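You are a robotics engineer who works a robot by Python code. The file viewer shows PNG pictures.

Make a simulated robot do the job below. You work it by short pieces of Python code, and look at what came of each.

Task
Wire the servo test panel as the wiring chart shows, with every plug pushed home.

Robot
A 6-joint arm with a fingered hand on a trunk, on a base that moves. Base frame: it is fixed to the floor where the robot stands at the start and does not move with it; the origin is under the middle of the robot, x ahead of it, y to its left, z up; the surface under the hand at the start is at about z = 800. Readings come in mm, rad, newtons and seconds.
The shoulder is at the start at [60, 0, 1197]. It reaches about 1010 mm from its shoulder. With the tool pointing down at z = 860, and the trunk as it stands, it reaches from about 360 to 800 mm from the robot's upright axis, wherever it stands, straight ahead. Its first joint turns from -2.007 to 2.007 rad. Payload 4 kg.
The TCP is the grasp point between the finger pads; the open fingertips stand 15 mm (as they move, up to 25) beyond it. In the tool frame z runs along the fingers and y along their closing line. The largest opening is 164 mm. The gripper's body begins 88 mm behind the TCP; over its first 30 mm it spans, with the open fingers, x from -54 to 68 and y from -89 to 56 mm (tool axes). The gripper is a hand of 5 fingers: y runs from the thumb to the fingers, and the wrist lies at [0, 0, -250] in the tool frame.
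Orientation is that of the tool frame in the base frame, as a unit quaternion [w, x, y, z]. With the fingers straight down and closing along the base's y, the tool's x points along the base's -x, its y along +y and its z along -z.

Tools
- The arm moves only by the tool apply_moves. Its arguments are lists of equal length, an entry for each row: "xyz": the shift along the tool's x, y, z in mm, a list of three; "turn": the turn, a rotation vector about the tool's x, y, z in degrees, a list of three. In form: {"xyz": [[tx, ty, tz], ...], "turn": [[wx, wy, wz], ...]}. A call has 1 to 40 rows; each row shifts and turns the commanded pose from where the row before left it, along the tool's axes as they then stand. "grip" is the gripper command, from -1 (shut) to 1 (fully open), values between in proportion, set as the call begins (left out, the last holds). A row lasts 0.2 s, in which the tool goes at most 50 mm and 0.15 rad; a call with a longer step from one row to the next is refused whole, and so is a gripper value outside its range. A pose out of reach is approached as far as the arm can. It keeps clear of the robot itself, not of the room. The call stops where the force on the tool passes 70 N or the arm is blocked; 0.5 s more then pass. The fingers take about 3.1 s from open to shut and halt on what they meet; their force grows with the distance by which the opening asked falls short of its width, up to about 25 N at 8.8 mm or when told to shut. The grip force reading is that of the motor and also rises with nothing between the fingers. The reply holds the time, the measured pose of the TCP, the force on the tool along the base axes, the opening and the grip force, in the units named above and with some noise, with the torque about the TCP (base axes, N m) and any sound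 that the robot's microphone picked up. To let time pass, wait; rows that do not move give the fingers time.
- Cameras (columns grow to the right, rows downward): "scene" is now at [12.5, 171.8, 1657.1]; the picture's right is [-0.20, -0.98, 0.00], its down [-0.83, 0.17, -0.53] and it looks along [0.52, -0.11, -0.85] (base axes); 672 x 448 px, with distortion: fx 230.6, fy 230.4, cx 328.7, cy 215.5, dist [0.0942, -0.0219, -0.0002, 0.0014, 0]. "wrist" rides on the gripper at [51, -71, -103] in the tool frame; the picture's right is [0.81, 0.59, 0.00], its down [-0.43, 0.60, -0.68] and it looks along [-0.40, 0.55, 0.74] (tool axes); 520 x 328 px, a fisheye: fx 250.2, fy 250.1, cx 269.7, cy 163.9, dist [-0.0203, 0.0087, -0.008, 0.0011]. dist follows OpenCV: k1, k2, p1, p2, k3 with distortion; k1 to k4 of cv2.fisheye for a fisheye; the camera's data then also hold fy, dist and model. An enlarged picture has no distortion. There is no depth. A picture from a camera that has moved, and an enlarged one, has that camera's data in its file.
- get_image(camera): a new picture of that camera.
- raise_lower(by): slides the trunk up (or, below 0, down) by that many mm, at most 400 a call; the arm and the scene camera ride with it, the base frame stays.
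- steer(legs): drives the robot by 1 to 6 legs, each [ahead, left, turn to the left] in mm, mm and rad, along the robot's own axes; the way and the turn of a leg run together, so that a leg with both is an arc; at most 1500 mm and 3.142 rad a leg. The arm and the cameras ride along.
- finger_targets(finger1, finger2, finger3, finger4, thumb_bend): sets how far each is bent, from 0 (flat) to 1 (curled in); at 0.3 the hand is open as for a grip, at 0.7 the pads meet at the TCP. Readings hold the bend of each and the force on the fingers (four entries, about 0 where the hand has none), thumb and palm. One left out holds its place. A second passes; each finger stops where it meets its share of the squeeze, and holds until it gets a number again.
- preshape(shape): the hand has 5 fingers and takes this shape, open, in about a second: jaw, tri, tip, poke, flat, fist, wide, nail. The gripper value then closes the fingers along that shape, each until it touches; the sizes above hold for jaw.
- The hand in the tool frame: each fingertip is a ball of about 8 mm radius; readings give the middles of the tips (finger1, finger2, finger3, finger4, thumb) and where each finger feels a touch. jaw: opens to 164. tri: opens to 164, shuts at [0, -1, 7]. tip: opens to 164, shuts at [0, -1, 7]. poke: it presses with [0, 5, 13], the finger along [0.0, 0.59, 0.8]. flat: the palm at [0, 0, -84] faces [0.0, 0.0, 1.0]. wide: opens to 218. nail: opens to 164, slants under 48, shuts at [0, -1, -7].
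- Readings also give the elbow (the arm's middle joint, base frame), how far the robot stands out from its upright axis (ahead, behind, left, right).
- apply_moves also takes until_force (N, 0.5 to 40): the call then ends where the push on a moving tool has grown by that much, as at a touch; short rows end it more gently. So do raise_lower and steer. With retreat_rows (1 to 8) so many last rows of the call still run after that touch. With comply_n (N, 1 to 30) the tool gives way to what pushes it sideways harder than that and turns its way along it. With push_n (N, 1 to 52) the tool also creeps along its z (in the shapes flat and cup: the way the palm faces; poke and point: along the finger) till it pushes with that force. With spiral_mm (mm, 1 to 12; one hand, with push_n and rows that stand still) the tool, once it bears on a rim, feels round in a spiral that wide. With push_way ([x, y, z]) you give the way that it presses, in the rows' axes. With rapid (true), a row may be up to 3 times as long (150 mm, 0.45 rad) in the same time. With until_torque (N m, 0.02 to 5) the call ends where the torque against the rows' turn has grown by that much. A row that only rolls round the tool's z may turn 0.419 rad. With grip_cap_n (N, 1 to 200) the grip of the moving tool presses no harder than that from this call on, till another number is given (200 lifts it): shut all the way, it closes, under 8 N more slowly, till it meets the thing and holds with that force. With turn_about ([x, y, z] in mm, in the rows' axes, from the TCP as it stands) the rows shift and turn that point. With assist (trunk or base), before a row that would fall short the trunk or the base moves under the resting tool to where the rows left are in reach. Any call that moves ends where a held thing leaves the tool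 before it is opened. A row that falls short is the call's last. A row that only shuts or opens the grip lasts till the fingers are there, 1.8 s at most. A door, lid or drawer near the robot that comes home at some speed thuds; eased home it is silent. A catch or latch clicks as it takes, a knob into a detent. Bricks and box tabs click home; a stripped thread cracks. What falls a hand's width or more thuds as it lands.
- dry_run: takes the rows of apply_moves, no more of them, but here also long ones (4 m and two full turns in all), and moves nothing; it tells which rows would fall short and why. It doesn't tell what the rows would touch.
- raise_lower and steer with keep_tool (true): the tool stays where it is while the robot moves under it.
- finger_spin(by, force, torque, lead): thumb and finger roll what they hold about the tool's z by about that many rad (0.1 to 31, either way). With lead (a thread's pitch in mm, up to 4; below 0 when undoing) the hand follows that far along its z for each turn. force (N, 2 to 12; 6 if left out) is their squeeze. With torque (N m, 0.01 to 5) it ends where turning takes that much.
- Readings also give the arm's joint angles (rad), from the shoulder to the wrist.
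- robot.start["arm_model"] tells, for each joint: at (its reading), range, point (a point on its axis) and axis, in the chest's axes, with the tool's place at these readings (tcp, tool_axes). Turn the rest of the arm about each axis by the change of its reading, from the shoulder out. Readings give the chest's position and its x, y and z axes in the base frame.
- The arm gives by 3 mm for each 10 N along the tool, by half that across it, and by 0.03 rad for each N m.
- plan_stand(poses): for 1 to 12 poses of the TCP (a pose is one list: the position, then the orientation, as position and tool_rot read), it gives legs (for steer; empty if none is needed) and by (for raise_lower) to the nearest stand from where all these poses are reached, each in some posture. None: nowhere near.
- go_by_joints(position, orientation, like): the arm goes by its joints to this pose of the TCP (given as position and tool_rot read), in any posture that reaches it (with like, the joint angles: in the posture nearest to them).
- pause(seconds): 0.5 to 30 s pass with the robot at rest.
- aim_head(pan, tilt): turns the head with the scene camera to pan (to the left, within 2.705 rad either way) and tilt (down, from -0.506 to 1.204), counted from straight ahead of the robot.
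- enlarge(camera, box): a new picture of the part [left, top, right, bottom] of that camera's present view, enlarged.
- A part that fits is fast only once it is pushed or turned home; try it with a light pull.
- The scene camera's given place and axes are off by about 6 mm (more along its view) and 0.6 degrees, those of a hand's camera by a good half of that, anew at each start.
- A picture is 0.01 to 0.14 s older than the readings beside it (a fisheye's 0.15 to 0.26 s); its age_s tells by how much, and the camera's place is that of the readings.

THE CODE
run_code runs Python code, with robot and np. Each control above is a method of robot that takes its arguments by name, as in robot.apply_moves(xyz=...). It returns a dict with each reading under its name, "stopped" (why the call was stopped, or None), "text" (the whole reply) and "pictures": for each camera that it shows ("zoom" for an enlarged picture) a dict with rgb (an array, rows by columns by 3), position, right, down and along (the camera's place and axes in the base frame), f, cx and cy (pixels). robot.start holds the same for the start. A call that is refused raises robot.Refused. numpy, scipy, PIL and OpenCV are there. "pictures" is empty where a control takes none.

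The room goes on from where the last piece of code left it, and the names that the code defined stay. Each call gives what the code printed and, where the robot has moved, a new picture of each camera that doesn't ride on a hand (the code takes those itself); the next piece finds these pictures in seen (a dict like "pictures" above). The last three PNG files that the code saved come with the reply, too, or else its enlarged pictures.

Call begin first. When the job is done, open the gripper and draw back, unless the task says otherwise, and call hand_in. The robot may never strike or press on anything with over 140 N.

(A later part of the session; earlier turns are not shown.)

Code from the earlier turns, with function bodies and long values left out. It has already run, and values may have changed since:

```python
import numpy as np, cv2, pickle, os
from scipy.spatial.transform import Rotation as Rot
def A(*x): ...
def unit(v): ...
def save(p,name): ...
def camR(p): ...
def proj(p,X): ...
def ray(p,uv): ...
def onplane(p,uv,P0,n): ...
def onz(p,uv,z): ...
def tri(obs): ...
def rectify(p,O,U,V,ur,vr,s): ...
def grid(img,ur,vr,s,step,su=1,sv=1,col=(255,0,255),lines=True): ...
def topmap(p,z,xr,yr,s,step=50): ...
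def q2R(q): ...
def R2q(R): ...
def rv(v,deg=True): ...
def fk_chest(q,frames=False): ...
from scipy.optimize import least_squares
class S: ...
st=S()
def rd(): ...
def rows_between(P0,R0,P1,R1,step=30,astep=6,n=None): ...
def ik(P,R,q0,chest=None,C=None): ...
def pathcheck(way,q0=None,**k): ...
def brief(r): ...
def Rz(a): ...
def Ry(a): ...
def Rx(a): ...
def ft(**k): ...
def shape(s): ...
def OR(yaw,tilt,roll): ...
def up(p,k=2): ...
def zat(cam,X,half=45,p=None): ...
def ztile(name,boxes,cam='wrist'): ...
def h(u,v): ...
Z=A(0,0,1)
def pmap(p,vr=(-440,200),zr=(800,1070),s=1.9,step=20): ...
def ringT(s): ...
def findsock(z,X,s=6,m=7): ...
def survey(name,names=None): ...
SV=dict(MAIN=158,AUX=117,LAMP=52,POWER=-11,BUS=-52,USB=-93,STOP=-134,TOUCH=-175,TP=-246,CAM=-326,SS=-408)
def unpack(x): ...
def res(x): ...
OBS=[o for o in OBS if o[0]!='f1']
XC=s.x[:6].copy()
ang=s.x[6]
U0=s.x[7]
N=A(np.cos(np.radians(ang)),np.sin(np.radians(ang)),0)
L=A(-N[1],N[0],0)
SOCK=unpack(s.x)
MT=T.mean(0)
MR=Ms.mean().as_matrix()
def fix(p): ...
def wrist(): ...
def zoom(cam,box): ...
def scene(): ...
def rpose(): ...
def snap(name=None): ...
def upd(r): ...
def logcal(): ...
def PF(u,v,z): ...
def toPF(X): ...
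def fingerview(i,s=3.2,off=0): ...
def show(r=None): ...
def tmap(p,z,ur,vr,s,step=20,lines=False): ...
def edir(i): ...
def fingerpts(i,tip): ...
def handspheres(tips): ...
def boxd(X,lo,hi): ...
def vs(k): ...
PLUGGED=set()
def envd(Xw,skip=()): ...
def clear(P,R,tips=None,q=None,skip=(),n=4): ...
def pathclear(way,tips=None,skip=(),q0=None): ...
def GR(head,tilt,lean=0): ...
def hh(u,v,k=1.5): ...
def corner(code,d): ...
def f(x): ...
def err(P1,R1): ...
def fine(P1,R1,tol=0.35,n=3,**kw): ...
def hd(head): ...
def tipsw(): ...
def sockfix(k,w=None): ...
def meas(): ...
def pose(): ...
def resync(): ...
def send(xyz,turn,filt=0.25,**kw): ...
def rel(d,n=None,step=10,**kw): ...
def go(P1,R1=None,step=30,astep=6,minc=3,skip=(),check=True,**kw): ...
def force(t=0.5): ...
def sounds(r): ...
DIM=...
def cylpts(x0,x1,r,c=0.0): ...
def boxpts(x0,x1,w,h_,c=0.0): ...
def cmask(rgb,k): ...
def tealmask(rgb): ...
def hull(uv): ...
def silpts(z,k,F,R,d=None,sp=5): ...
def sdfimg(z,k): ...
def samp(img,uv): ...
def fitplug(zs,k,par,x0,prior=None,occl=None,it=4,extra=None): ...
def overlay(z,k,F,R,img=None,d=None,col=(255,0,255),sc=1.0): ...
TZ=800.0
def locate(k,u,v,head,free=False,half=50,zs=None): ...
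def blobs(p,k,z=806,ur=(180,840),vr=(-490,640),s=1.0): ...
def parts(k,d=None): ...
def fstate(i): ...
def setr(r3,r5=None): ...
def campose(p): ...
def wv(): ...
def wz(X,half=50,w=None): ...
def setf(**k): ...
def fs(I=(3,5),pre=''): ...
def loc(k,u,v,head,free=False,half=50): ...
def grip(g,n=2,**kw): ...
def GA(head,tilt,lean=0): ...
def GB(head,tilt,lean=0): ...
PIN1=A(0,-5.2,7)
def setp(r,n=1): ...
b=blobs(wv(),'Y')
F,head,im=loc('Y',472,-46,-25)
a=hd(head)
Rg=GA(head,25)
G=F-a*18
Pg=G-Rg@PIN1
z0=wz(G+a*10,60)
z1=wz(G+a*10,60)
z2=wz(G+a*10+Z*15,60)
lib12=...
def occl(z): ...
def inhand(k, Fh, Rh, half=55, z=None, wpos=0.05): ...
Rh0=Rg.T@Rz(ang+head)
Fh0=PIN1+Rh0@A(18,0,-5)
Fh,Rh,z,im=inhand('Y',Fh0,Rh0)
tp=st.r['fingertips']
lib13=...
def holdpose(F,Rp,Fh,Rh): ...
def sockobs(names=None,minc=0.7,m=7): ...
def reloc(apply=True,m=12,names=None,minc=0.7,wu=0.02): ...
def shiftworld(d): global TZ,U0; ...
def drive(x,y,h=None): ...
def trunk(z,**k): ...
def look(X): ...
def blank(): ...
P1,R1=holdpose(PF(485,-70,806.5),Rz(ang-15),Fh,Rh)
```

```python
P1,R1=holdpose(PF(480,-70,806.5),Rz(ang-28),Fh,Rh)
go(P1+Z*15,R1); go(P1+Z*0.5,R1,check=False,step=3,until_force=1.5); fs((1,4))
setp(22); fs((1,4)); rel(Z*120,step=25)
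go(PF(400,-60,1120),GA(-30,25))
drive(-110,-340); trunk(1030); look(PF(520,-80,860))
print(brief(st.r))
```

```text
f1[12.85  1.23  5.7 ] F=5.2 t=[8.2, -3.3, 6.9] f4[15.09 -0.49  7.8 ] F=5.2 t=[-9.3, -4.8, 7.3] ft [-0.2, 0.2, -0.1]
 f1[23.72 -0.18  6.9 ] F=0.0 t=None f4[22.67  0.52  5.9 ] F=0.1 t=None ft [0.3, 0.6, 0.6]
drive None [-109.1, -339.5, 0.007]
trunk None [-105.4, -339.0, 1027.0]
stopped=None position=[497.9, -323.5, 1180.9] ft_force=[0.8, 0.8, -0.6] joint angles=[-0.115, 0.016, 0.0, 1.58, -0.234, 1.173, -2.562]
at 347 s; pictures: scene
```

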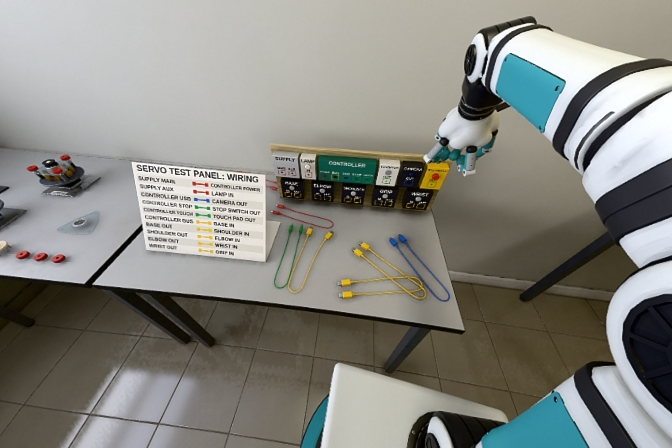

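```python
go(PF(450,-150,1100),OR(ang+10,30,-20)); go(PF(470,-100,950),OR(ang+10,32,10)); rd()
reloc(); reloc(); save(up(wrist()),'w.png'); print(brief(st.r))
```

```text
reloc [ 0.14 -0.26 -1.18] rms 0.06 [('BI', 0.82), ('BO', 0.81), ('EI', 0.8), ('EO', 0.79), ('SI', 0.82), ('SO', 0.8)]
reloc [ 0.01 -0.05 -0.01] rms 0.05 [('BI', 0.81), ('BO', 0.82), ('EI', 0.81), ('EO', 0.8), ('SI', 0.8), ('SO', 0.8)]
stopped=None position=[479.8, -48.9, 951.8] ft_force=[-0.1, -0.5, -0.1] joint angles=[-0.553, 0.222, 0.0, 1.957, -0.339, 0.443, -0.852]
at 352 s; pictures: scene, w.png
```

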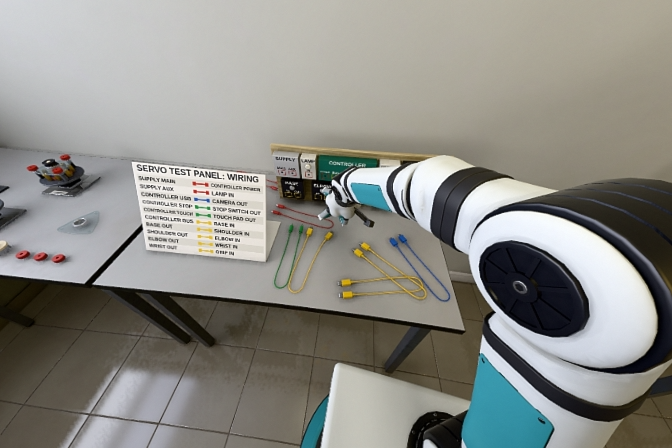

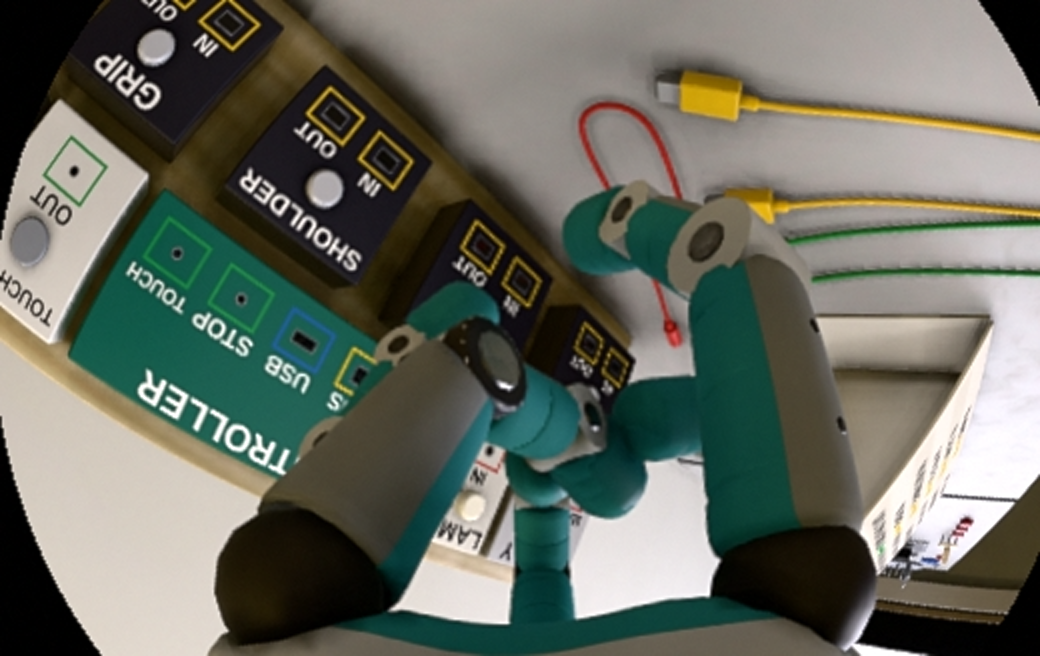

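```python
lib14=r'''
RC={'Y':15.6,'B':15.6,'G':13,'R':13}   # finger radius at first touch
def pf(): f=st.r['finger forces']; return f[0],f[3]
def pinpt(r): return A(0,-0.309*r,7)
def squeeze(k,fmin=3.5,rmin=None,asym=0):
    rr=RC[k]+1.2; rmin=rmin or RC[k]-6.5
    while rr>rmin:
        setf(f1=rr-asym,f4=rr+asym)
        if min(pf())>fmin: break
        rr-=1.0 if max(pf())>0.5 else 1.3
    print('squeeze r=%.1f'%rr,end=' '); fs((1,4)); return min(pf())>1.5
def pick(k,F,head,tilt=32,back=21,Gf=None,lift=15,gap=4.5,dz=1.9,lean=0,yawoff=0,fmin=3.5,side=0):
    Gf=Gf or GA; a=hd(head); Rg=Gf(head+yawoff,tilt,lean); G=A(F)-a*back+np.cross(Z,a)*side; G[2]=TZ+10.5
    setp(RC[k]+gap); Pg=G-Rg@pinpt(RC[k])
    go(Pg+Z*22,Rg); go(Pg+Z*4.5,Rg,check=False,step=5,until_force=4)
    r=rel(-Z*10,step=0.8,until_force=1.5); zs=[toPF(t)[2] for t in tipsw()][0::3]; print('touch tips z',np.round(zs,1),pf())
    if min(zs)>TZ+12.5: print('stands on something'); return False
    rel(Z*dz); 
    if not squeeze(k,fmin): return False
    P,R=pose(); st.k=k; st.Rh=R.T@Rz(ang+head); st.Fh=pinpt(RC[k])+st.Rh@A(back,0,0)+R.T@Z*(TZ+DIM[k]['H']/2-(P+R@pinpt(RC[k]))[2])
    rel(Z*lift,step=3); rd(); fs((1,4))
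    return min(pf())>1.5
def measure(name='a.png'):
    st.Fh,st.Rh,z,im=inhand(st.k,st.Fh,st.Rh); st.z=z
    P,R=pose(); e=Rot.from_matrix(Rz(-ang)@R@st.Rh).as_euler('ZYX',degrees=True)
    print('plug head,pitch,roll',e,'front from pinch',st.Rh.T@(st.Fh-(A(st.r['fingertips'][0])+A(st.r['fingertips'][3]))/2))
    if name: save(im,name)
    return im
def plugpose():
    P,R=pose(); return P+R@st.Fh,R@st.Rh
def goplug(F,Rp,**k):
    P,R=holdpose(F,Rp,st.Fh,st.Rh); return go(P,R,**k)
'''
open('lib14.py','w').write(lib14); exec(lib14)
DIM['Y']['Lm']=13
_send=send
def send(xyz,turn,**kw):
    import io,contextlib
    if 'until_force' in kw:
        b=io.StringIO()
        with contextlib.redirect_stdout(b): r=_send(xyz,turn,**kw)
        if r['stopped']: print('stop:',r['stopped'][:45])
        return r
    return _send(xyz,turn,**kw)
Rg=GA(-28,32); go(PF(445,-50,900),OR(ang,32,-40)); go(PF(440,-45,870),Rg); rd()
F,head,im=loc('Y',480,-70,-28)
if pick('Y',F,head): im2=measure(None); save(np.hstack([im,cv2.resize(im2,(520,520))]),'a.png')
```

```text
locate Y [480.42 -69.69 -27.74] fit 0.81 107
stop: stopped in row 11: the force on the tool chan
touch tips z [810.1 811.5] (1.8, 0.0)
squeeze r=11.5  f1[13.69 -1.02  7.9 ] F=6.8 t=[6.7, -4.9, 8.1] f4[15.63 -0.77 10.3 ] F=9.0 t=[-10.5, -3.7, 10.3] ft [0.3, 0.3, 2.7]
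 f1[13.06 -0.7   6.7 ] F=6.2 t=[5.6, -4.9, 8.6] f4[16.83 -0.95  9.8 ] F=6.2 t=[-11.2, -4.5, 8.9] ft [1.3, -0.5, -0.4]
inhand d [-0.63  0.61 -1.32 -6.47 -0.35 -3.81] fit 1.00 70
plug head,pitch,roll [-31.52  -0.57  -6.44] front from pinch [19.97  0.4  -4.59]
at 370 s; pictures: scene, a.png
```

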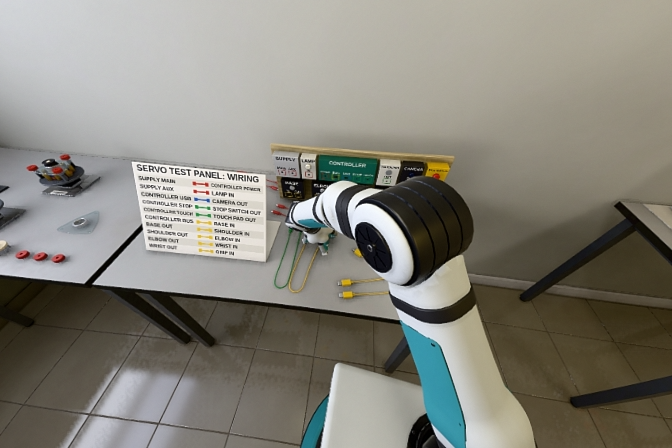

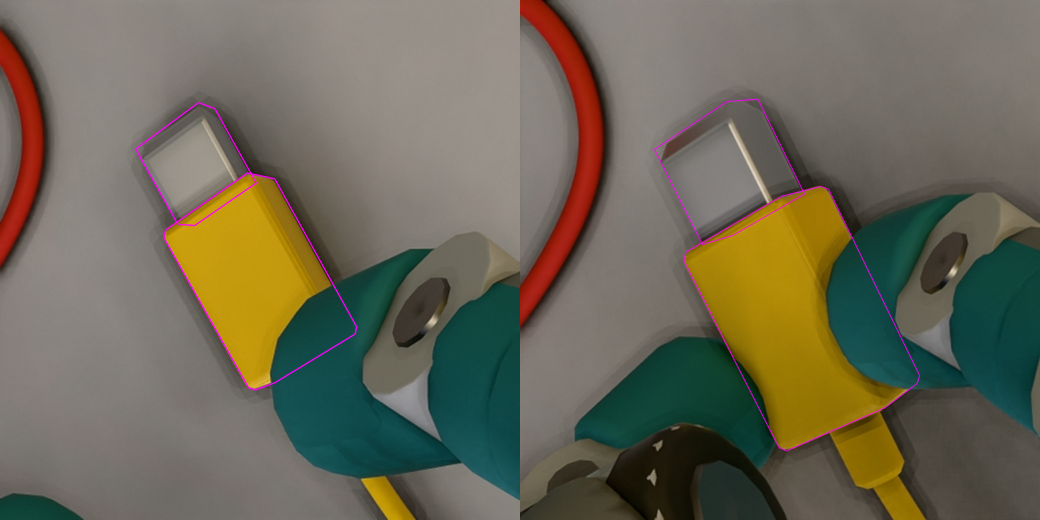

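```python
def clearplug(k,depth,Rp=None):
    Rp=Rz(ang) if Rp is None else Rp
    P,R=holdpose(SOCK[k]+N*(depth-DIM[st.k]['Lm']),Rp,st.Fh,st.Rh); q,e,m=ik(P,R,st.r['joint angles']); return round(m,2),round(e,1),clear(P,R,None,q)
for k in ['EI','BI','BO']: print(k,clearplug(k,13),clearplug(k,7))
Rp=Rz(ang)
goplug(plugpose()[0]+Z*50,plugpose()[1]); goplug(SOCK['EI']-N*100,Rp); rd()
reloc(False); a1=wrist()['rgb']
goplug(SOCK['EI']-N*40,Rp,step=15); rd(); reloc(False); a2=wrist()['rgb']
save(np.hstack([a1,a2]),'w.png'); measure(); fs((1,4))
```

```text
EI (0.56, 0.0, [(0.6, 'upper', 'cam'), (2.3, 'knob', 'f5l0'), (9.1, 'lower', 'f5l0'), (32.6, 'board', 'cam')]) (0.57, 0.0, [(6.6, 'upper', 'cam'), (7.9, 'knob', 'f5l0'), (15.1, 'lower', 'f5l0'), (38.6, 'board', 'cam')])
BI (0.71, 0.0, [(-6.3, 'chart', 'wrist'), (-2.8, 'lamp', 'cam'), (0.6, 'upper', 'cam'), (2.3, 'knob', 'f5l0')]) (0.73, 0.0, [(-4.8, 'chart', 'wrist'), (1.6, 'lamp', 'cam'), (6.6, 'upper', 'cam'), (7.9, 'knob', 'f5l0')])
BO (0.68, 0.0, [(-5.6, 'lamp', 'cam'), (0.6, 'upper', 'cam'), (7.1, 'knob', 'f4l1'), (9.1, 'lower', 'f5l0')]) (0.69, 0.0, [(-0.5, 'lamp', 'cam'), (6.6, 'upper', 'cam'), (12.6, 'knob', 'f4l1'), (15.1, 'lower', 'f5l0')])
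no sockets seen
no sockets seen
inhand d [ 0.05  0.75 -1.15  1.31  0.1  -0.21] fit 1.00 74
plug head,pitch,roll [-0.24  0.16  1.23] front from pinch [20.32  0.57 -5.33]
 f1[13.06 -0.7   6.7 ] F=6.2 t=[6.3, -3.2, 7.1] f4[17.5  -2.11 10.3 ] F=6.3 t=[-10.4, -4.0, 9.0] ft [0.3, 0.6, -0.7]
at 376 s; pictures: scene, w.png, a.png
```

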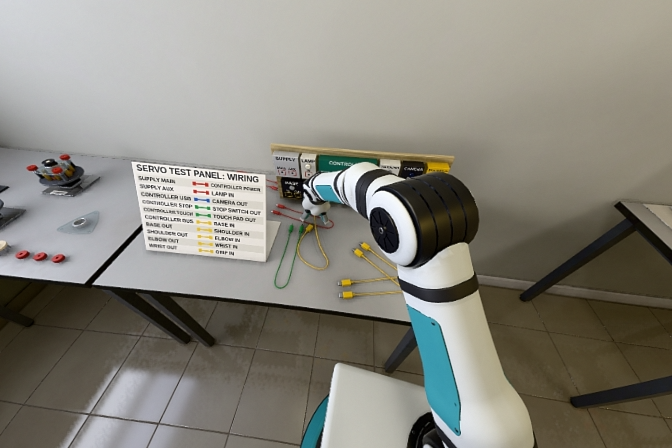

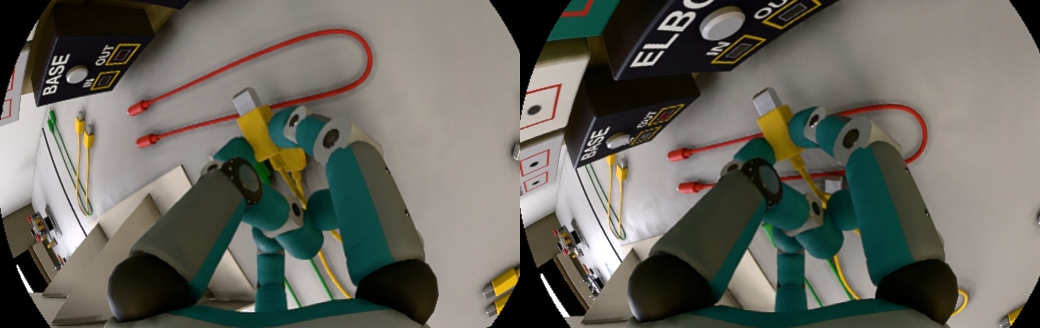

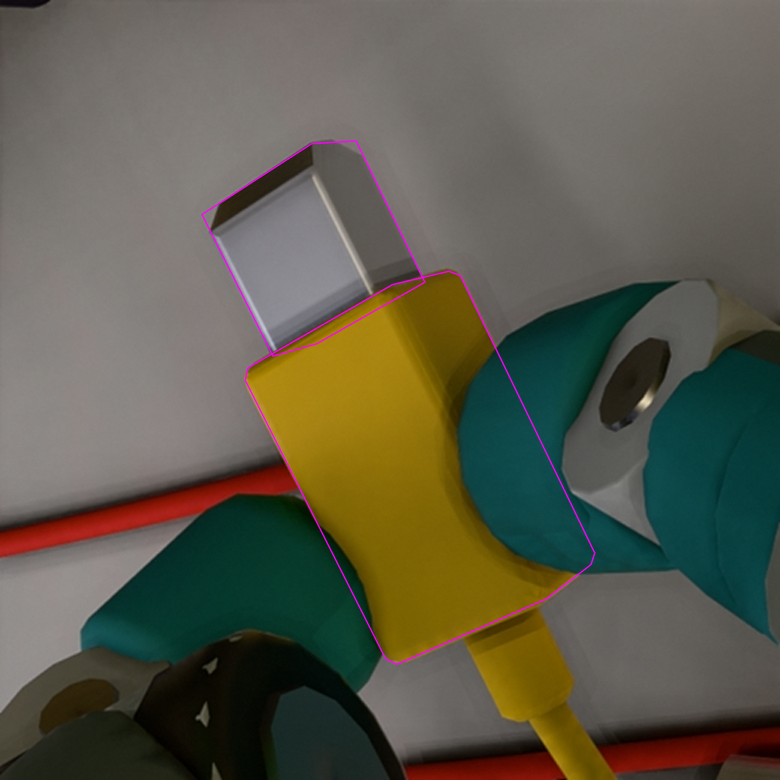

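```python
def sockview(k,half=60,s=8):
    z=wz(SOCK[k],half); Y,c=findsock(z,SOCK[k])
    img=rectify(z,SOCK[k],-L,-Z,(-25,25),(-20,20),s)
    cv2.rectangle(img,(int((25-13.6)*s),int((20-10.85)*s)),(int((25+13.6)*s),int((20+10.85)*s)),(255,0,255),1)
    print(k,None if Y is None else toPF(Y-SOCK[k]),round(c,2),'dir',toPF(unit(SOCK[k]-z['position'])))
    return img
save(np.hstack([sockview('EI'),sockview('EO'),sockview('BO')]),'a.png')
```

```text
EI None 0 dir [ 0.36  0.44 -0.82]
EO None 0 dir [ 0.39  0.2  -0.9 ]
BO None 0 dir [ 0.27  0.74 -0.62]
at 376 s; pictures: a.png
```

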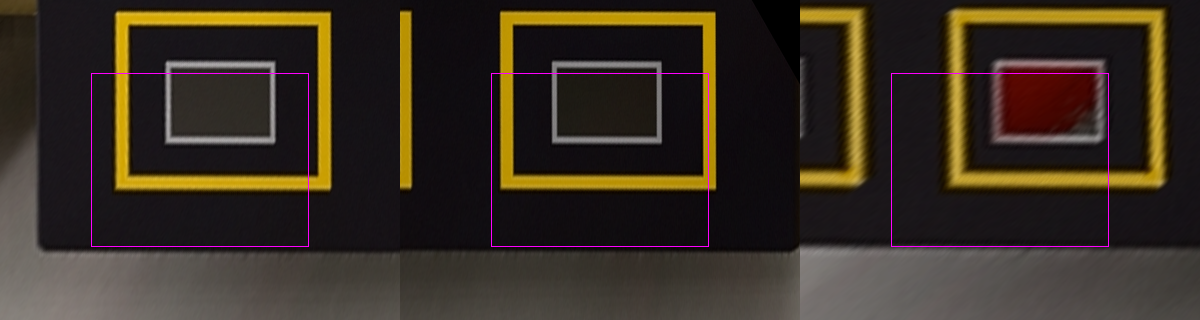

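```python
def collect(name):
    w=wrist(); out=[]
    for k,X in SOCK.items():
        u,v=proj(w,X); d=unit(X-w['position'])
        if k in PLUGGED or not(45<u<475 and 20<v<308) or d@N<0.25 or d@w['along']<0.3: continue
        hw=min(max(1.4*250*27/np.linalg.norm(X-w['position']),32),75)
        u0=min(max(u-hw,0),520-2*hw); v0=min(max(v-hw,0),328-2*hw)
        z=zoom('wrist',[u0,v0,u0+2*hw,v0+2*hw]); X1=X+N*3*(1-abs(w['along']@N))
        Y,c=findsock(z,X1,m=10)
        if c>0.65:
            pr,Rr=z['raw']; OBS.append((name,k,pr,Rr,camR(z)@unit(Y-z['position']),c)); out.append(k)
    POSES[name]=(pose(),rpose(),w['raw']); print(name,out)
POSES={}
collect('c0')
P0,R0=pose()
for i,(dv,du,dz,yaw) in enumerate([(-20,-10,-10,0),(-100,0,0,-10),(-60,-15,60,0),(-60,-15,110,-15),(-40,-25,0,-40),(-60,-40,0,-75),(-30,-30,90,-70)]):
    try:
        go(P0+PF(du,dv,dz),Rz(yaw/2)@R0@Rz(-yaw/2),minc=8); rd(); collect(f'c{i+1}')
    except Exception as e: print(i,e)
fs((1,4)); blank()
```

```text
c0 ['BO', 'EI']
c1 ['BI', 'BO', 'EI']
c2 ['EI', 'EO', 'SI']
c3 ['AUX', 'EI', 'EO', 'LAMP', 'POWER']
c4 ['AUX', 'BO', 'BUS', 'EI', 'EO', 'LAMP', 'POWER', 'MAIN']
c5 ['AUX', 'BO', 'EI', 'EO', 'LAMP']
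c6 ['BI', 'BO', 'BUS', 'EO', 'POWER', 'SI', 'SO']
c7 ['BUS', 'POWER', 'MAIN']
 f1[12.45 -1.42  6.7 ] F=6.2 t=[5.6, -3.8, 7.3] f4[17.5  -2.11 10.3 ] F=6.2 t=[-11.1, -4.2, 8.6] ft [-0.5, -0.7, -0.3]
at 388 s; pictures: scene
```

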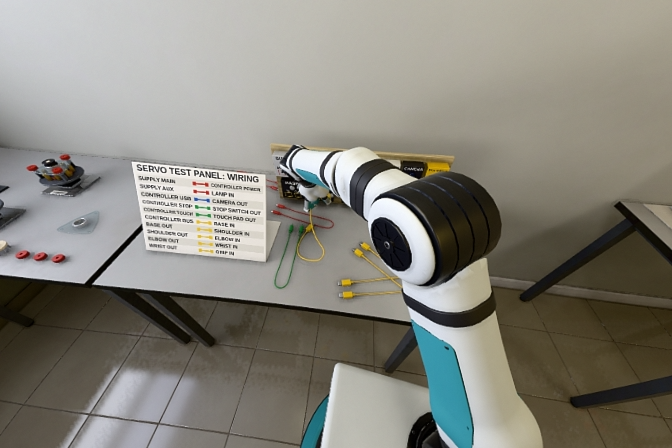

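```python
keys=sorted(set(o[1] for o in OBS)); vn=sorted(set(o[0] for o in OBS)); nk=len(keys)
def res2(x,full=False):
    S_=unpack(x); dR=rv(x[3:6]); E=x[11+nk:].reshape(-1,6); out=[]
    Rs=[rv(e[3:]) for e in E]
    for nm,k,p,Rc,d,c in OBS:
        j=vn.index(nm); q=dR.T@(Rc@Rs[j]@(S_[k]-p-E[j,:3])-x[:3]); out.append((unit(q)-d)*np.linalg.norm(q)/0.1)
    return np.r_[np.ravel(out),(E[:,:3]/0.7).ravel(),(E[:,3:]/0.07).ravel(),x[:3]/4,x[3:6]/0.4]
x0=np.r_[XC,ang,U0,970,860.5,0,[vs(k) for k in keys],np.zeros(6*len(vn))]
s=least_squares(res2,x0,loss='soft_l1',f_scale=2); x=s.x; print(x[:11]); J=s.jac; print('sd',np.sqrt(np.diag(np.linalg.inv(J.T@J)))[:11])
print(res2(x)[:3*len(OBS)].std()*0.1); print({k:round(float(v),1) for k,v in zip(keys,x[11:])}); print(x[11+nk:].reshape(-1,6).std(0))
for n,e in zip(vn,x[11+nk:].reshape(-1,6)): print(n,e)
```

```text
[ -0.62  -2.38   1.13  -0.26  -0.3   -0.12   5.86 625.62 969.51 859.59  -0.04]
sd [0.29 0.72 0.79 0.03 0.05 0.03 0.06 0.68 0.89 0.92 0.1 ]
0.026741251470975298
{'AUX': 101.7, 'BI': 129.6, 'BO': 89.7, 'BUS': -65.1, 'CAM': -335.1, 'EI': 4.8, 'EO': -35.2, 'GI': -245.1, 'GO': -285.1, 'LAMP': 37.7, 'MAIN': 141.4, 'POWER': -25.1, 'SI': -120.1, 'SO': -160.1, 'SS': -415.1, 'STOP': -145.2, 'TOUCH': -185.2, 'TP': -255.1, 'USB': -105.2, 'WI': -370.0, 'WO': -410.0}
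[0.42 0.38 0.46 0.03 0.03 0.04]
c0 [-0.2  -0.25 -0.26  0.02 -0.01 -0.02]
c1 [ 0.06 -0.22  0.47 -0.01  0.01 -0.02]
c2 [-0.35 -0.23 -0.7   0.02 -0.01  0.  ]
c3 [ 0.2   0.07  0.01  0.02 -0.04  0.05]
c4 [ 0.34  1.    0.11 -0.06  0.06  0.04]
c5 [-0.69  0.4   0.17 -0.01  0.04  0.02]
c6 [-0.58 -0.06  0.02 -0.04 -0.01  0.02]
c7 [ 0.1  -0.22  0.6   0.03  0.02 -0.01]
s0 [ 0.2  -0.28 -0.41  0.06 -0.02  0.  ]
s1 [ 0.41 -0.09 -0.85 -0.   -0.02  0.04]
s2 [ 0.21 -0.06 -0.2   0.   -0.03  0.03]
s3 [ 0.22 -0.35  0.41 -0.01 -0.02  0.02]
s4 [ 0.24 -0.29 -0.51 -0.03 -0.   -0.07]
s5 [-1.03  0.69  0.92  0.03  0.01  0.03]
s6 [ 0.16 -0.24  0.22 -0.05  0.05 -0.09]
s7 [ 0.45  0.37  0.    0.   -0.   -0.04]
at 388 s; pictures: none, as the robot has not moved
```

```python
XC=x[:6].copy(); ang=float(x[6]); U0=float(x[7]); N=A(np.cos(np.radians(ang)),np.sin(np.radians(ang)),0); L=A(-N[1],N[0],0)
VS=dict(MAIN=141.6,AUX=101.6,LAMP=37.7,POWER=-25.15,BUS=-65.15,USB=-105.15,STOP=-145.15,TOUCH=-185.15,TP=-255.1,CAM=-335.1,SS=-415.1,BI=129.8,BO=89.8,EI=4.8,EO=-35.2,SI=-120.1,SO=-160.1,GI=-245.1,GO=-285.1,WI=-370.0,WO=-410.0)
SOCK={k:PF(U0,v,969.7 if k in SV else 859.7) for k,v in VS.items()}
pickle.dump(dict(XC=XC,ang=ang,U0=U0,VS=VS,MT=MT,MR=MR),open('cal.pkl','wb'))
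lib15=r'''
def sockobs(names=None,minc=0.65,m=7):
    w=wv(); out=[]
    for k,X in SOCK.items():
        if (names and k not in names) or k in PLUGGED: continue
        u,v=proj(w,X); d=unit(X-w['position'])
        if not(40<u<480 and 14<v<314) or d@N<0.2 or d@w['along']<0.3: continue
        hw=min(max(1.4*250*27/np.linalg.norm(X-w['position']),32),75)
        u0=min(max(u-hw,0),520-2*hw); v0=min(max(v-hw,0),328-2*hw)
        z=campose(zoom('wrist',[u0,v0,u0+2*hw,v0+2*hw])); Y,c=findsock(z,X,m=m)
        if c>minc: out.append((k,unit(Y-z['position']),c,z))
    return w,out
'''
open('lib15.py','w').write(lib15); exec(lib15)
Rp=Rz(ang); goplug(SOCK['EI']-N*70+Z*20,Rp); goplug(SOCK['EI']-N*45,Rp,step=15); rd()
measure(); d=reloc(False,m=9,minc=0.6)
save(np.hstack([sockview('EI'),sockview('EO'),sockview('BO')]),'b.png')
```

```text
inhand d [-0.02  0.47  0.05  1.02 -1.6   0.09] fit 1.00 73
plug head,pitch,roll [ 0.08 -1.58  1.17] front from pinch [20.39  0.03 -5.47]
reloc [ 1.67 -0.03 -0.94] rms 0.05 [('BI', 0.64), ('BO', 0.65), ('EI', 0.64)]
EI [ 0.   -1.97  2.75] 0.62 dir [ 0.39  0.42 -0.82]
EO [-0.   -0.93  2.74] 0.63 dir [ 0.42  0.18 -0.89]
BO [-0.   -4.01  2.58] 0.65 dir [ 0.29  0.73 -0.62]
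at 393 s; pictures: scene, a.png, b.png
```

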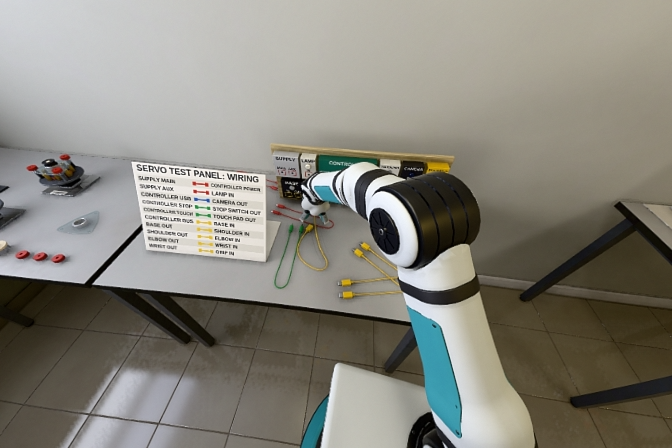

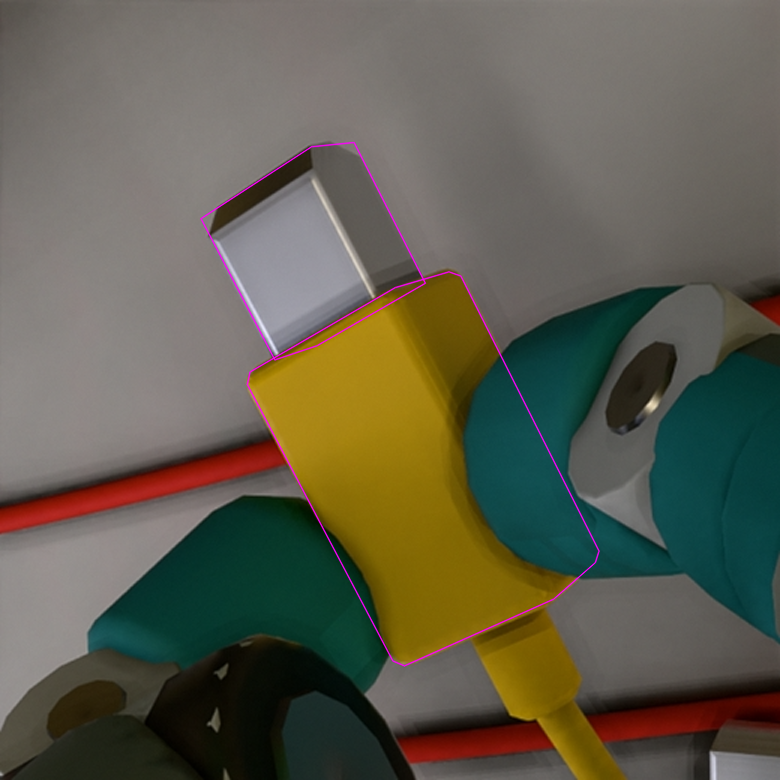

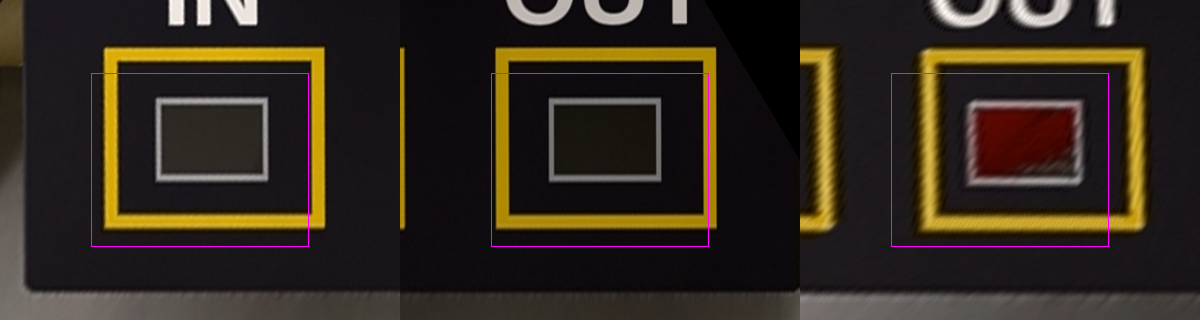

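```python
def ringT(s):
    xs=np.arange(-17,17+1e-6,1/s); ys=np.arange(-14,14+1e-6,1/s); X,Y=np.meshgrid(abs(xs),abs(ys))
    d=np.maximum(X-13.25,Y-10.75)
    return np.clip((0.8-abs(d))*s/1.5+0.5,0,1).astype(np.float32)
def depth(k,d=np.zeros(3)):
    F,Rp=plugpose(); tip=F+Rp[:,0]*DIM[st.k]['Lm']; return toPF(tip-SOCK[k])-d
k='EI'; T=SOCK[k]+PF(*d)
goplug(T-N*(13+4),Rp,step=10,minc=1); rd(); print(depth(k,d))
z1=wz(SOCK[k]-N*12,60)
r=rel(N*12,step=1,until_force=4); print(depth(k,d),force(),sounds(r)); fs((1,4))
z2=wz(SOCK[k]-N*12,60)
save(np.hstack([z1['rgb'],z2['rgb']]),'a.png')
```

```text
[-4.03  0.4  -0.26]
stop: stopped in row 11: the force on the tool chan
[ 3.61  0.52 -0.64] [-2.49  0.41  0.06] []
 f1[11.77  1.3   5.5 ] F=6.6 t=[4.8, -1.7, 7.0] f4[16.59 -2.97 10.  ] F=7.0 t=[-12.3, -1.5, 9.4] ft [-1.9, 0.7, 0.3]
at 398 s; pictures: scene, a.png
```

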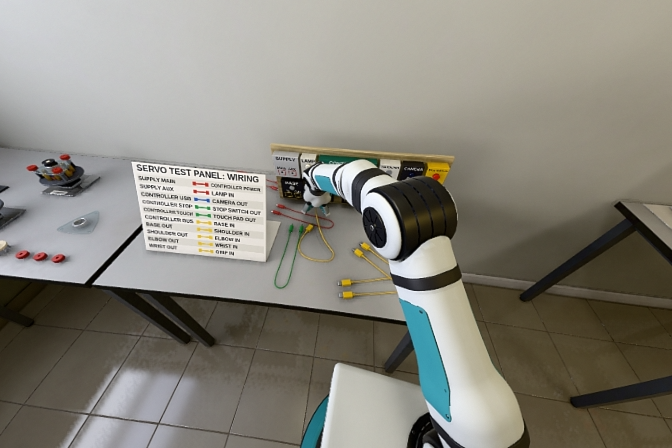

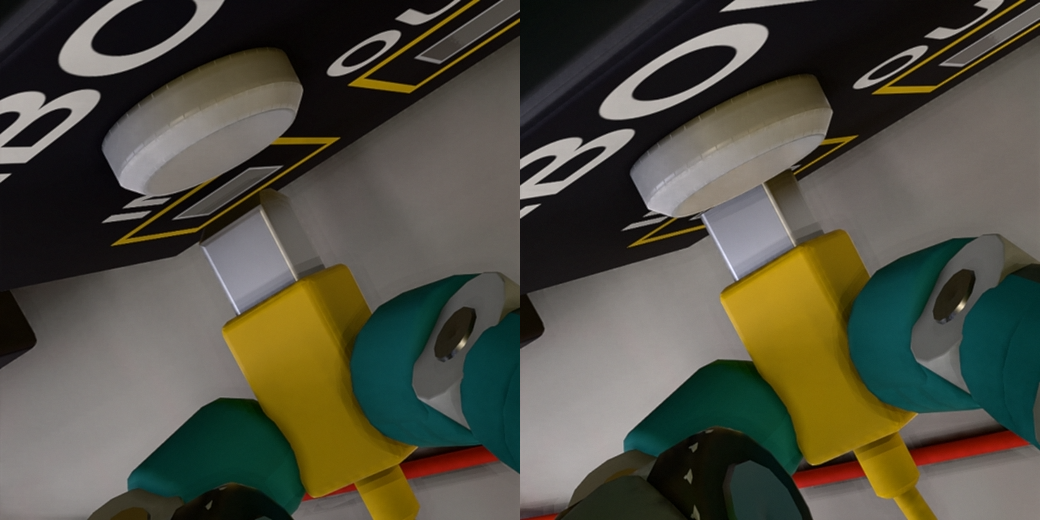

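```python
def probe(k,d=np.zeros(3),q=True):
    import io,contextlib
    b=io.StringIO()
    with contextlib.redirect_stdout(b): Fh,Rh,z,im=inhand(st.k,st.Fh,st.Rh)
    P,R=pose(); F=P+R@Fh; Rp=R@Rh; tip=F+Rp[:,0]*DIM[st.k]['Lm']
    print('cmd',depth(k,d),'seen',toPF(tip-SOCK[k])-d,'hpr',Rot.from_matrix(Rz(-ang)@Rp).as_euler('ZYX',degrees=True),b.getvalue().split('fit')[1].strip(),'F',force(),pf(),sounds(st.r))
    st.last=(Fh,Rh); return im
ims=[probe(k,d)]
for i in range(3):
    r=rel(N*2,step=0.7,until_force=4); print(sounds(r)); ims.append(probe(k,d))
save(cv2.resize(np.vstack([np.hstack(ims[:2]),np.hstack(ims[2:])]),(900,900)),'a.png')
```

```text
cmd [ 3.61  0.52 -0.64] seen [ 1.12  1.24 -0.89] hpr [0.89 0.04 3.37] 1.00 73 F [-1.87  0.24  0.04] (6.3, 7.0) []
[]
cmd [ 5.71  0.41 -0.58] seen [ 2.36  0.78 -1.93] hpr [0.25 2.19 2.53] 1.00 74 F [-4.8   0.61  0.44] (6.3, 7.0) []
[]
cmd [ 7.62  0.4  -0.1 ] seen [ 2.8   1.81 -1.48] hpr [-0.65  3.05  3.02] 1.00 67 F [-4.42  0.69  0.26] (5.9, 6.3) []
[]
cmd [9.43 0.51 0.08] seen [ 3.36  1.11 -2.45] hpr [-2.88  5.79  3.79] 1.00 65 F [-5.47  0.83  0.44] (6.3, 6.7) []
at 402 s; pictures: scene, a.png
```

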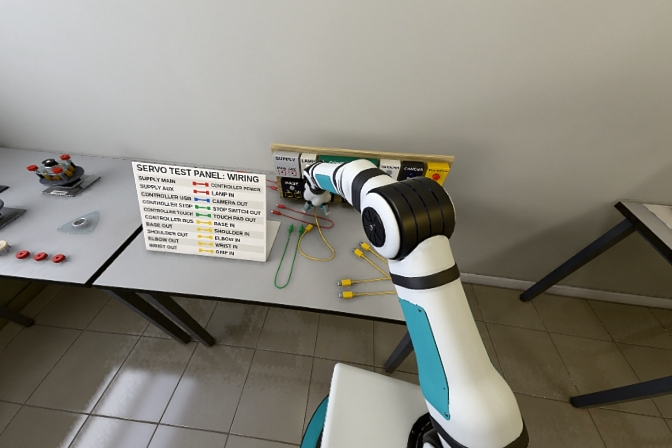

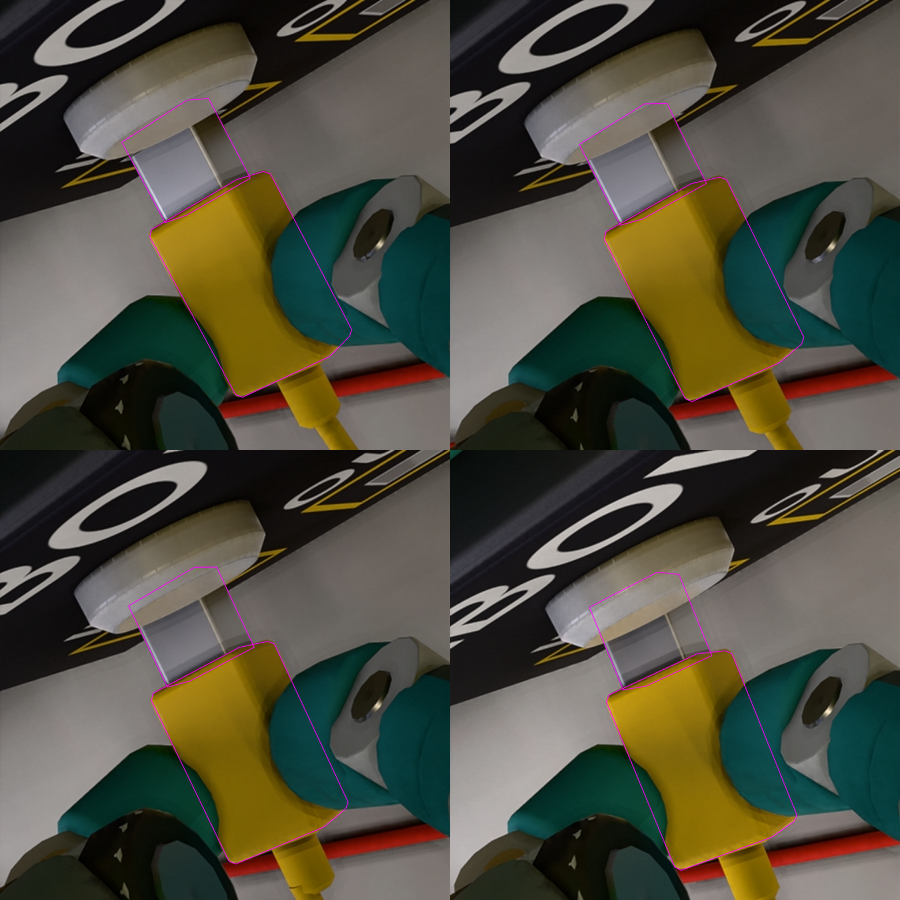

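```python
rel(-N*8,step=1); print(force()); rel(-N*30,step=10); rd(); fs((1,4))
measure(None); goplug(SOCK[k]-N*40,Rp,step=10); rd(); measure(None); goplug(SOCK[k]-N*40,Rp,step=10); rd()
im0=measure(None); d=reloc(False,m=9,minc=0.6); T=SOCK[k]+PF(*d)
def peck(dv,dz,maxd=5,f=1.3):
    goplug(T-N*(DIM[st.k]['Lm']+4)+L*dv+Z*dz,Rp,step=10,check=False,filt=0); keep=pose()
    r=rel(N*(4+maxd),step=0.6,until_force=f,filt=0); P=pose()[0]; 
    row=r['stopped'].split('row ')[1].split(':')[0] if r['stopped'] else None
    return keep,row
goplug(T-N*17+L*14,Rp,step=10,minc=1); rd()
r=rel(N*9,step=0.6,until_force=1.3); print(r['stopped']); im1=probe(k,d)
rel(-N*6,step=2); rd(); im2=probe(k,d)
save(cv2.resize(np.hstack([im0,im1,im2]),(1260,420)),'a.png')
```

```text
[ 0.3   0.06 -0.35]
 f1[ 9.49 -0.07  6.  ] F=6.5 t=[3.6, -2.9, 6.9] f4[17.46 -0.63 11.  ] F=6.4 t=[-12.5, -4.4, 9.6] ft [-0.5, 0.1, -0.6]
inhand d [-2.19  1.09  0.33  0.29  1.43 -2.94] fit 1.00 66
plug head,pitch,roll [-2.95  1.53  0.29] front from pinch [18.24  1.56 -5.11]
inhand d [ 0.02  0.08 -0.22 -0.04  0.16 -0.09] fit 1.00 66
plug head,pitch,roll [-0.05  0.02 -0.23] front from pinch [18.28  1.67 -5.28]
inhand d [-0.01  0.05 -0.09  0.04  0.2   0.06] fit 1.00 66
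plug head,pitch,roll [0.11 0.23 0.06] front from pinch [18.29  1.69 -5.31]
reloc [ 0.    0.13 -0.27] rms 0.02 [('BI', 0.81), ('BO', 0.86), ('EI', 0.85), ('EO', 0.88)]
stop: stopped in row 11: the force on the tool chan
stopped in row 11: the force on the tool changed by as much as was asked; the commanded pose now lies on the row's line, as far along as the tool got
cmd [ 1.39 13.83 -0.29] seen [ 0.75 13.52  0.45] hpr [ 0.17 -1.55  5.58] 1.00 65 F [-1.36  0.04  0.6 ] (6.1, 6.3) []
cmd [-4.54 13.43 -0.39] seen [-4.91 13.24 -0.62] hpr [-0.15 -0.48  1.64] 1.00 65 F [ 0.03 -0.08  0.12] (6.3, 6.3) []
at 415 s; pictures: scene, a.png
```

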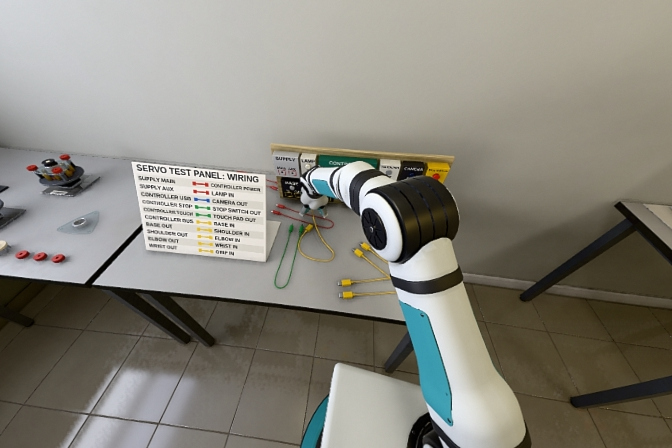

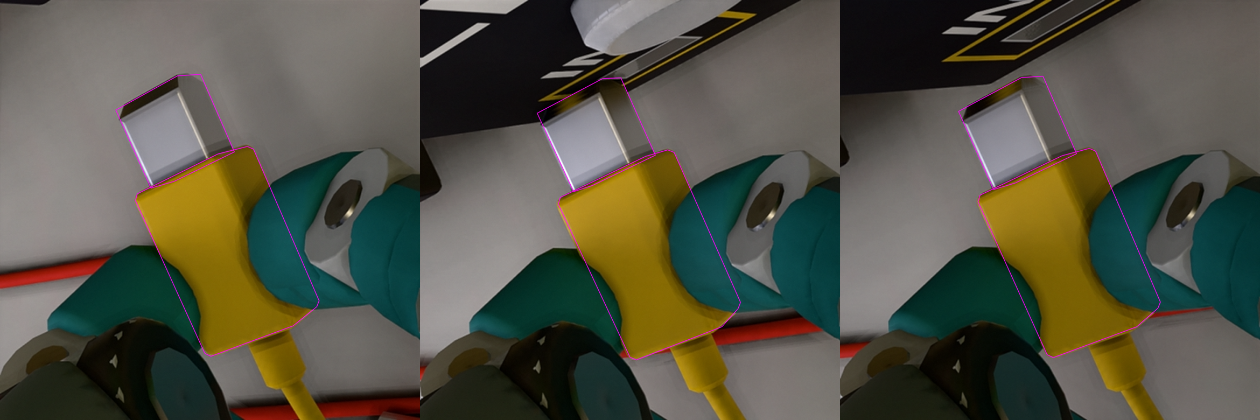

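```python
import io,contextlib
def quiet(f,*a,**k):
    b=io.StringIO()
    with contextlib.redirect_stdout(b): r=f(*a,**k)
    return r
def seenpose():
    Fh,Rh,z,im=quiet(inhand,st.k,st.Fh,st.Rh); P,R=pose(); F=P+R@Fh; Rp_=R@Rh
    return toPF(F+Rp_[:,0]*DIM[st.k]['Lm']-T),Rot.from_matrix(Rz(-ang)@Rp_).as_euler('ZYX',degrees=True),Fh,Rh,im
def peck(dv,dz,maxd=5,f=1.3):
    goplug(T-N*(DIM[st.k]['Lm']+4)+L*dv+Z*dz,Rp,step=10,check=False); rd()
    s0=seenpose()
    r=quiet(rel,N*(4+maxd),step=0.6,until_force=f); Fm=force()
    s1=seenpose(); print((dv,dz),'before',s0[0],s0[1],'after',s1[0],s1[1],'stop' if r['stopped'] else 'FREE',Fm,sounds(r))
    return s1[0][0],r['stopped']
for dv,dz in [(0,0),(0,1),(0,-1),(-1,0),(1,0),(-1,1),(1,1),(0,2),(0,-2)]:
    dd,stp=peck(dv,dz)
    if dd>3: break
    rel(-N*5,step=1.5)
save(seenpose()[4],'a.png')
```

```text
(0, 0) before [-4.61 -0.44  0.41] [-0.44 -0.59  2.12] after [ 0.7  -1.94  0.43] [-1.18  0.29  1.92] stop [-1.83  0.24 -0.09] []
(0, 1) before [-4.28 -0.65  0.75] [-1.12 -0.2   0.65] after [ 0.96 -0.66  0.5 ] [-2.18  0.78  1.97] stop [-0.53 -0.13  0.06] []
(0, -1) before [-4.58 -0.6  -0.76] [-1.32 -0.72  3.29] after [ 0.33 -1.42 -2.24] [-0.64 -0.29  3.27] stop [-1.06  0.06 -0.14] []
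(-1, 0) before [-4.68 -1.77  0.26] [-1.66 -0.16  2.95] after [ 0.62 -2.36  0.84] [-2.2  -0.13  4.11] stop [-0.83 -0.32  0.15] []
(1, 0) before [-4.74 -0.15 -0.07] [-2.01 -0.22  1.15] after [ 2.7   0.73 -1.56] [-1.76  4.94  0.61] stop [-0.83  0.34 -0.11] []
(-1, 1) before [-5.75 -1.94 -0.67] [-3.64  3.61 -1.32] after [ 0.71 -3.21 -1.28] [-5.86  4.04  3.26] stop [-0.76 -0.07 -0.04] []
(1, 1) before [-6.8  -0.79 -0.96] [-6.2   3.72  1.13] after [ 1.71 -1.46 -0.11] [-6.36  3.59  4.86] FREE [-0.63  0.25  0.24] []
(0, 2) before [-7.01 -1.91  0.21] [-6.76  4.05  3.34] after [ 1.14 -2.74  0.08] [-7.2   4.28  3.4 ] FREE [-0.19  0.2   0.05] []
(0, -2) before [-7.46 -2.34 -4.28] [-6.59  4.05  2.96] after [ 1.1  -2.74 -3.95] [-7.22  3.63  4.72] FREE [ 0.14  0.15 -0.03] []
at 474 s; pictures: scene, a.png
```

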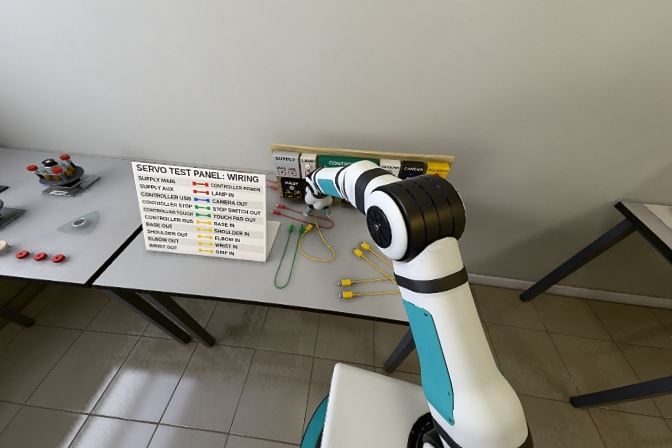

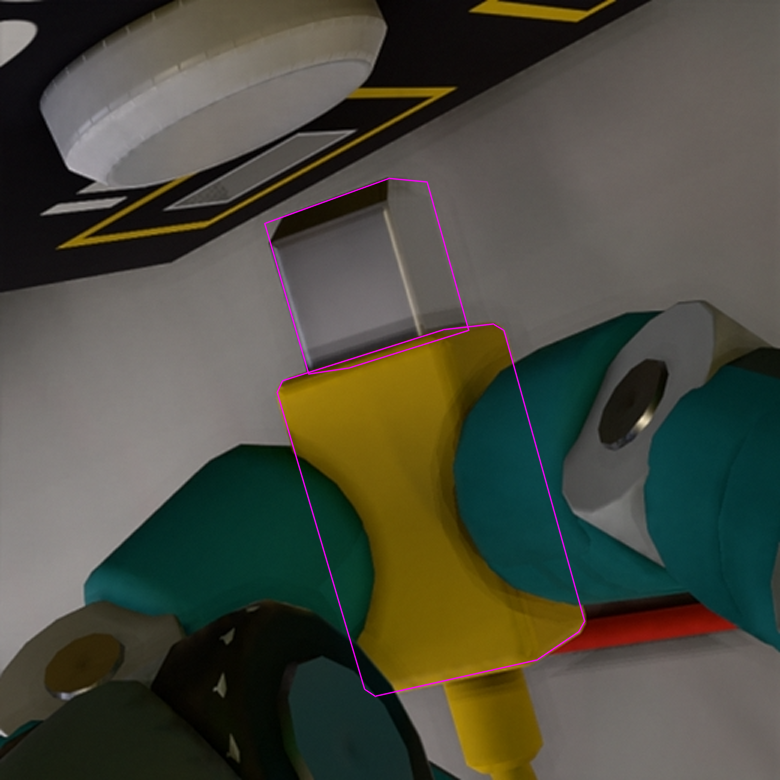

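```python
fs((1,4)); rel(-N*60,step=10); rd(); im0=measure(None); fs((1,4))
for i in range(3): rd(); 
robot.pause(seconds=5); rd(); measure(None); fs((1,4))
sz=zat('scene',plugpose()[0],22); save(up(sz,1.3),'b.png')
setf(f2=40,f3=40); setf(f2=40,f3=40); fs((1,4,2,3))
for rr in [28,24,21,19,17]:
    setf(f2=rr,f3=rr); fs((1,4,2,3),rr)
    if max(st.r['finger forces'][1:3])>0.4: break
im1=measure(None); save(cv2.resize(np.hstack([im0,im1]),(1200,600)),'a.png')
```

```text
f1[8.07 0.73 5.1 ] F=6.0 t=[1.4, -2.1, 6.2] f4[16.94  0.7  10.9 ] F=5.9 t=[-13.8, -5.9, 9.9] ft [1.2, 0.3, 0.4]
inhand d [-4.07 -0.34 -1.88  5.63  2.89 -6.27] fit 0.87 55
plug head,pitch,roll [-6.25  3.32  5.69] front from pinch [14.71  2.19 -7.02]
 f1[8.07 0.73 5.1 ] F=6.0 t=[2.2, -1.8, 6.0] f4[16.94  0.7  10.9 ] F=5.9 t=[-13.6, -5.0, 9.8] ft [-0.1, 0.8, 0.4]
inhand d [-0.78 -0.1  -0.35  0.89  0.02 -0.22] fit 0.84 55
plug head,pitch,roll [-6.48  3.36  6.57] front from pinch [13.92  2.03 -7.4 ]
 f1[8.07 0.73 5.1 ] F=5.8 t=[2.2, -2.1, 5.8] f4[16.94  0.7  10.9 ] F=6.1 t=[-14.2, -5.4, 10.9] ft [0.0, 0.0, -0.6]
 f1[15.5  -3.37  6.8 ] F=0.0 t=None f4[8.01 2.34 5.8 ] F=0.1 t=None f2[28.5  -0.43 -3.9 ] F=0.0 t=None f3[29.25  1.12 -3.6 ] F=0.0 t=None ft [-0.3, 0.1, -0.7]
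28 f1[15.5  -3.37  6.8 ] F=0.0 t=None f4[8.01 2.34 5.8 ] F=0.0 t=None f2[26.75  0.27  5.4 ] F=0.0 t=None f3[27.5  -0.08  6.4 ] F=0.1 t=None ft [0.5, -0.3, -0.6]
24 f1[15.5  -3.37  6.8 ] F=0.0 t=None f4[8.01 2.34 5.8 ] F=0.0 t=None f2[26.06 -0.48  6.3 ] F=0.0 t=None f3[24.2  -0.03  7.  ] F=0.0 t=None ft [0.9, 0.5, -1.3]
21 f1[15.5  -3.37  6.8 ] F=0.0 t=None f4[8.01 2.34 5.8 ] F=0.0 t=None f2[22.73 -0.67  5.7 ] F=0.1 t=None f3[21.34 -0.06  7.2 ] F=0.0 t=None ft [-0.5, -0.9, 0.3]
19 f1[15.5  -3.37  6.8 ] F=0.0 t=None f4[8.01 2.34 5.8 ] F=0.0 t=None f2[20.76  0.    5.8 ] F=0.1 t=None f3[19.51 -0.2   6.3 ] F=0.1 t=None ft [0.4, 0.6, 0.3]
17 f1[15.5  -3.37  6.8 ] F=0.0 t=None f4[8.01 2.34 5.8 ] F=0.1 t=None f2[19.17 -0.53  6.2 ] F=0.0 t=None f3[18.46  0.06  6.6 ] F=0.1 t=None ft [-0.4, 0.3, -0.5]
inhand d [-97.42  -0.9   -0.2    1.69   2.21 -15.91] fit 0.96 26
plug head,pitch,roll [-22.08   7.43   6.79] front from pinch [-84.6  -16.32 -13.97]
at 500 s; pictures: scene, b.png, a.png
```

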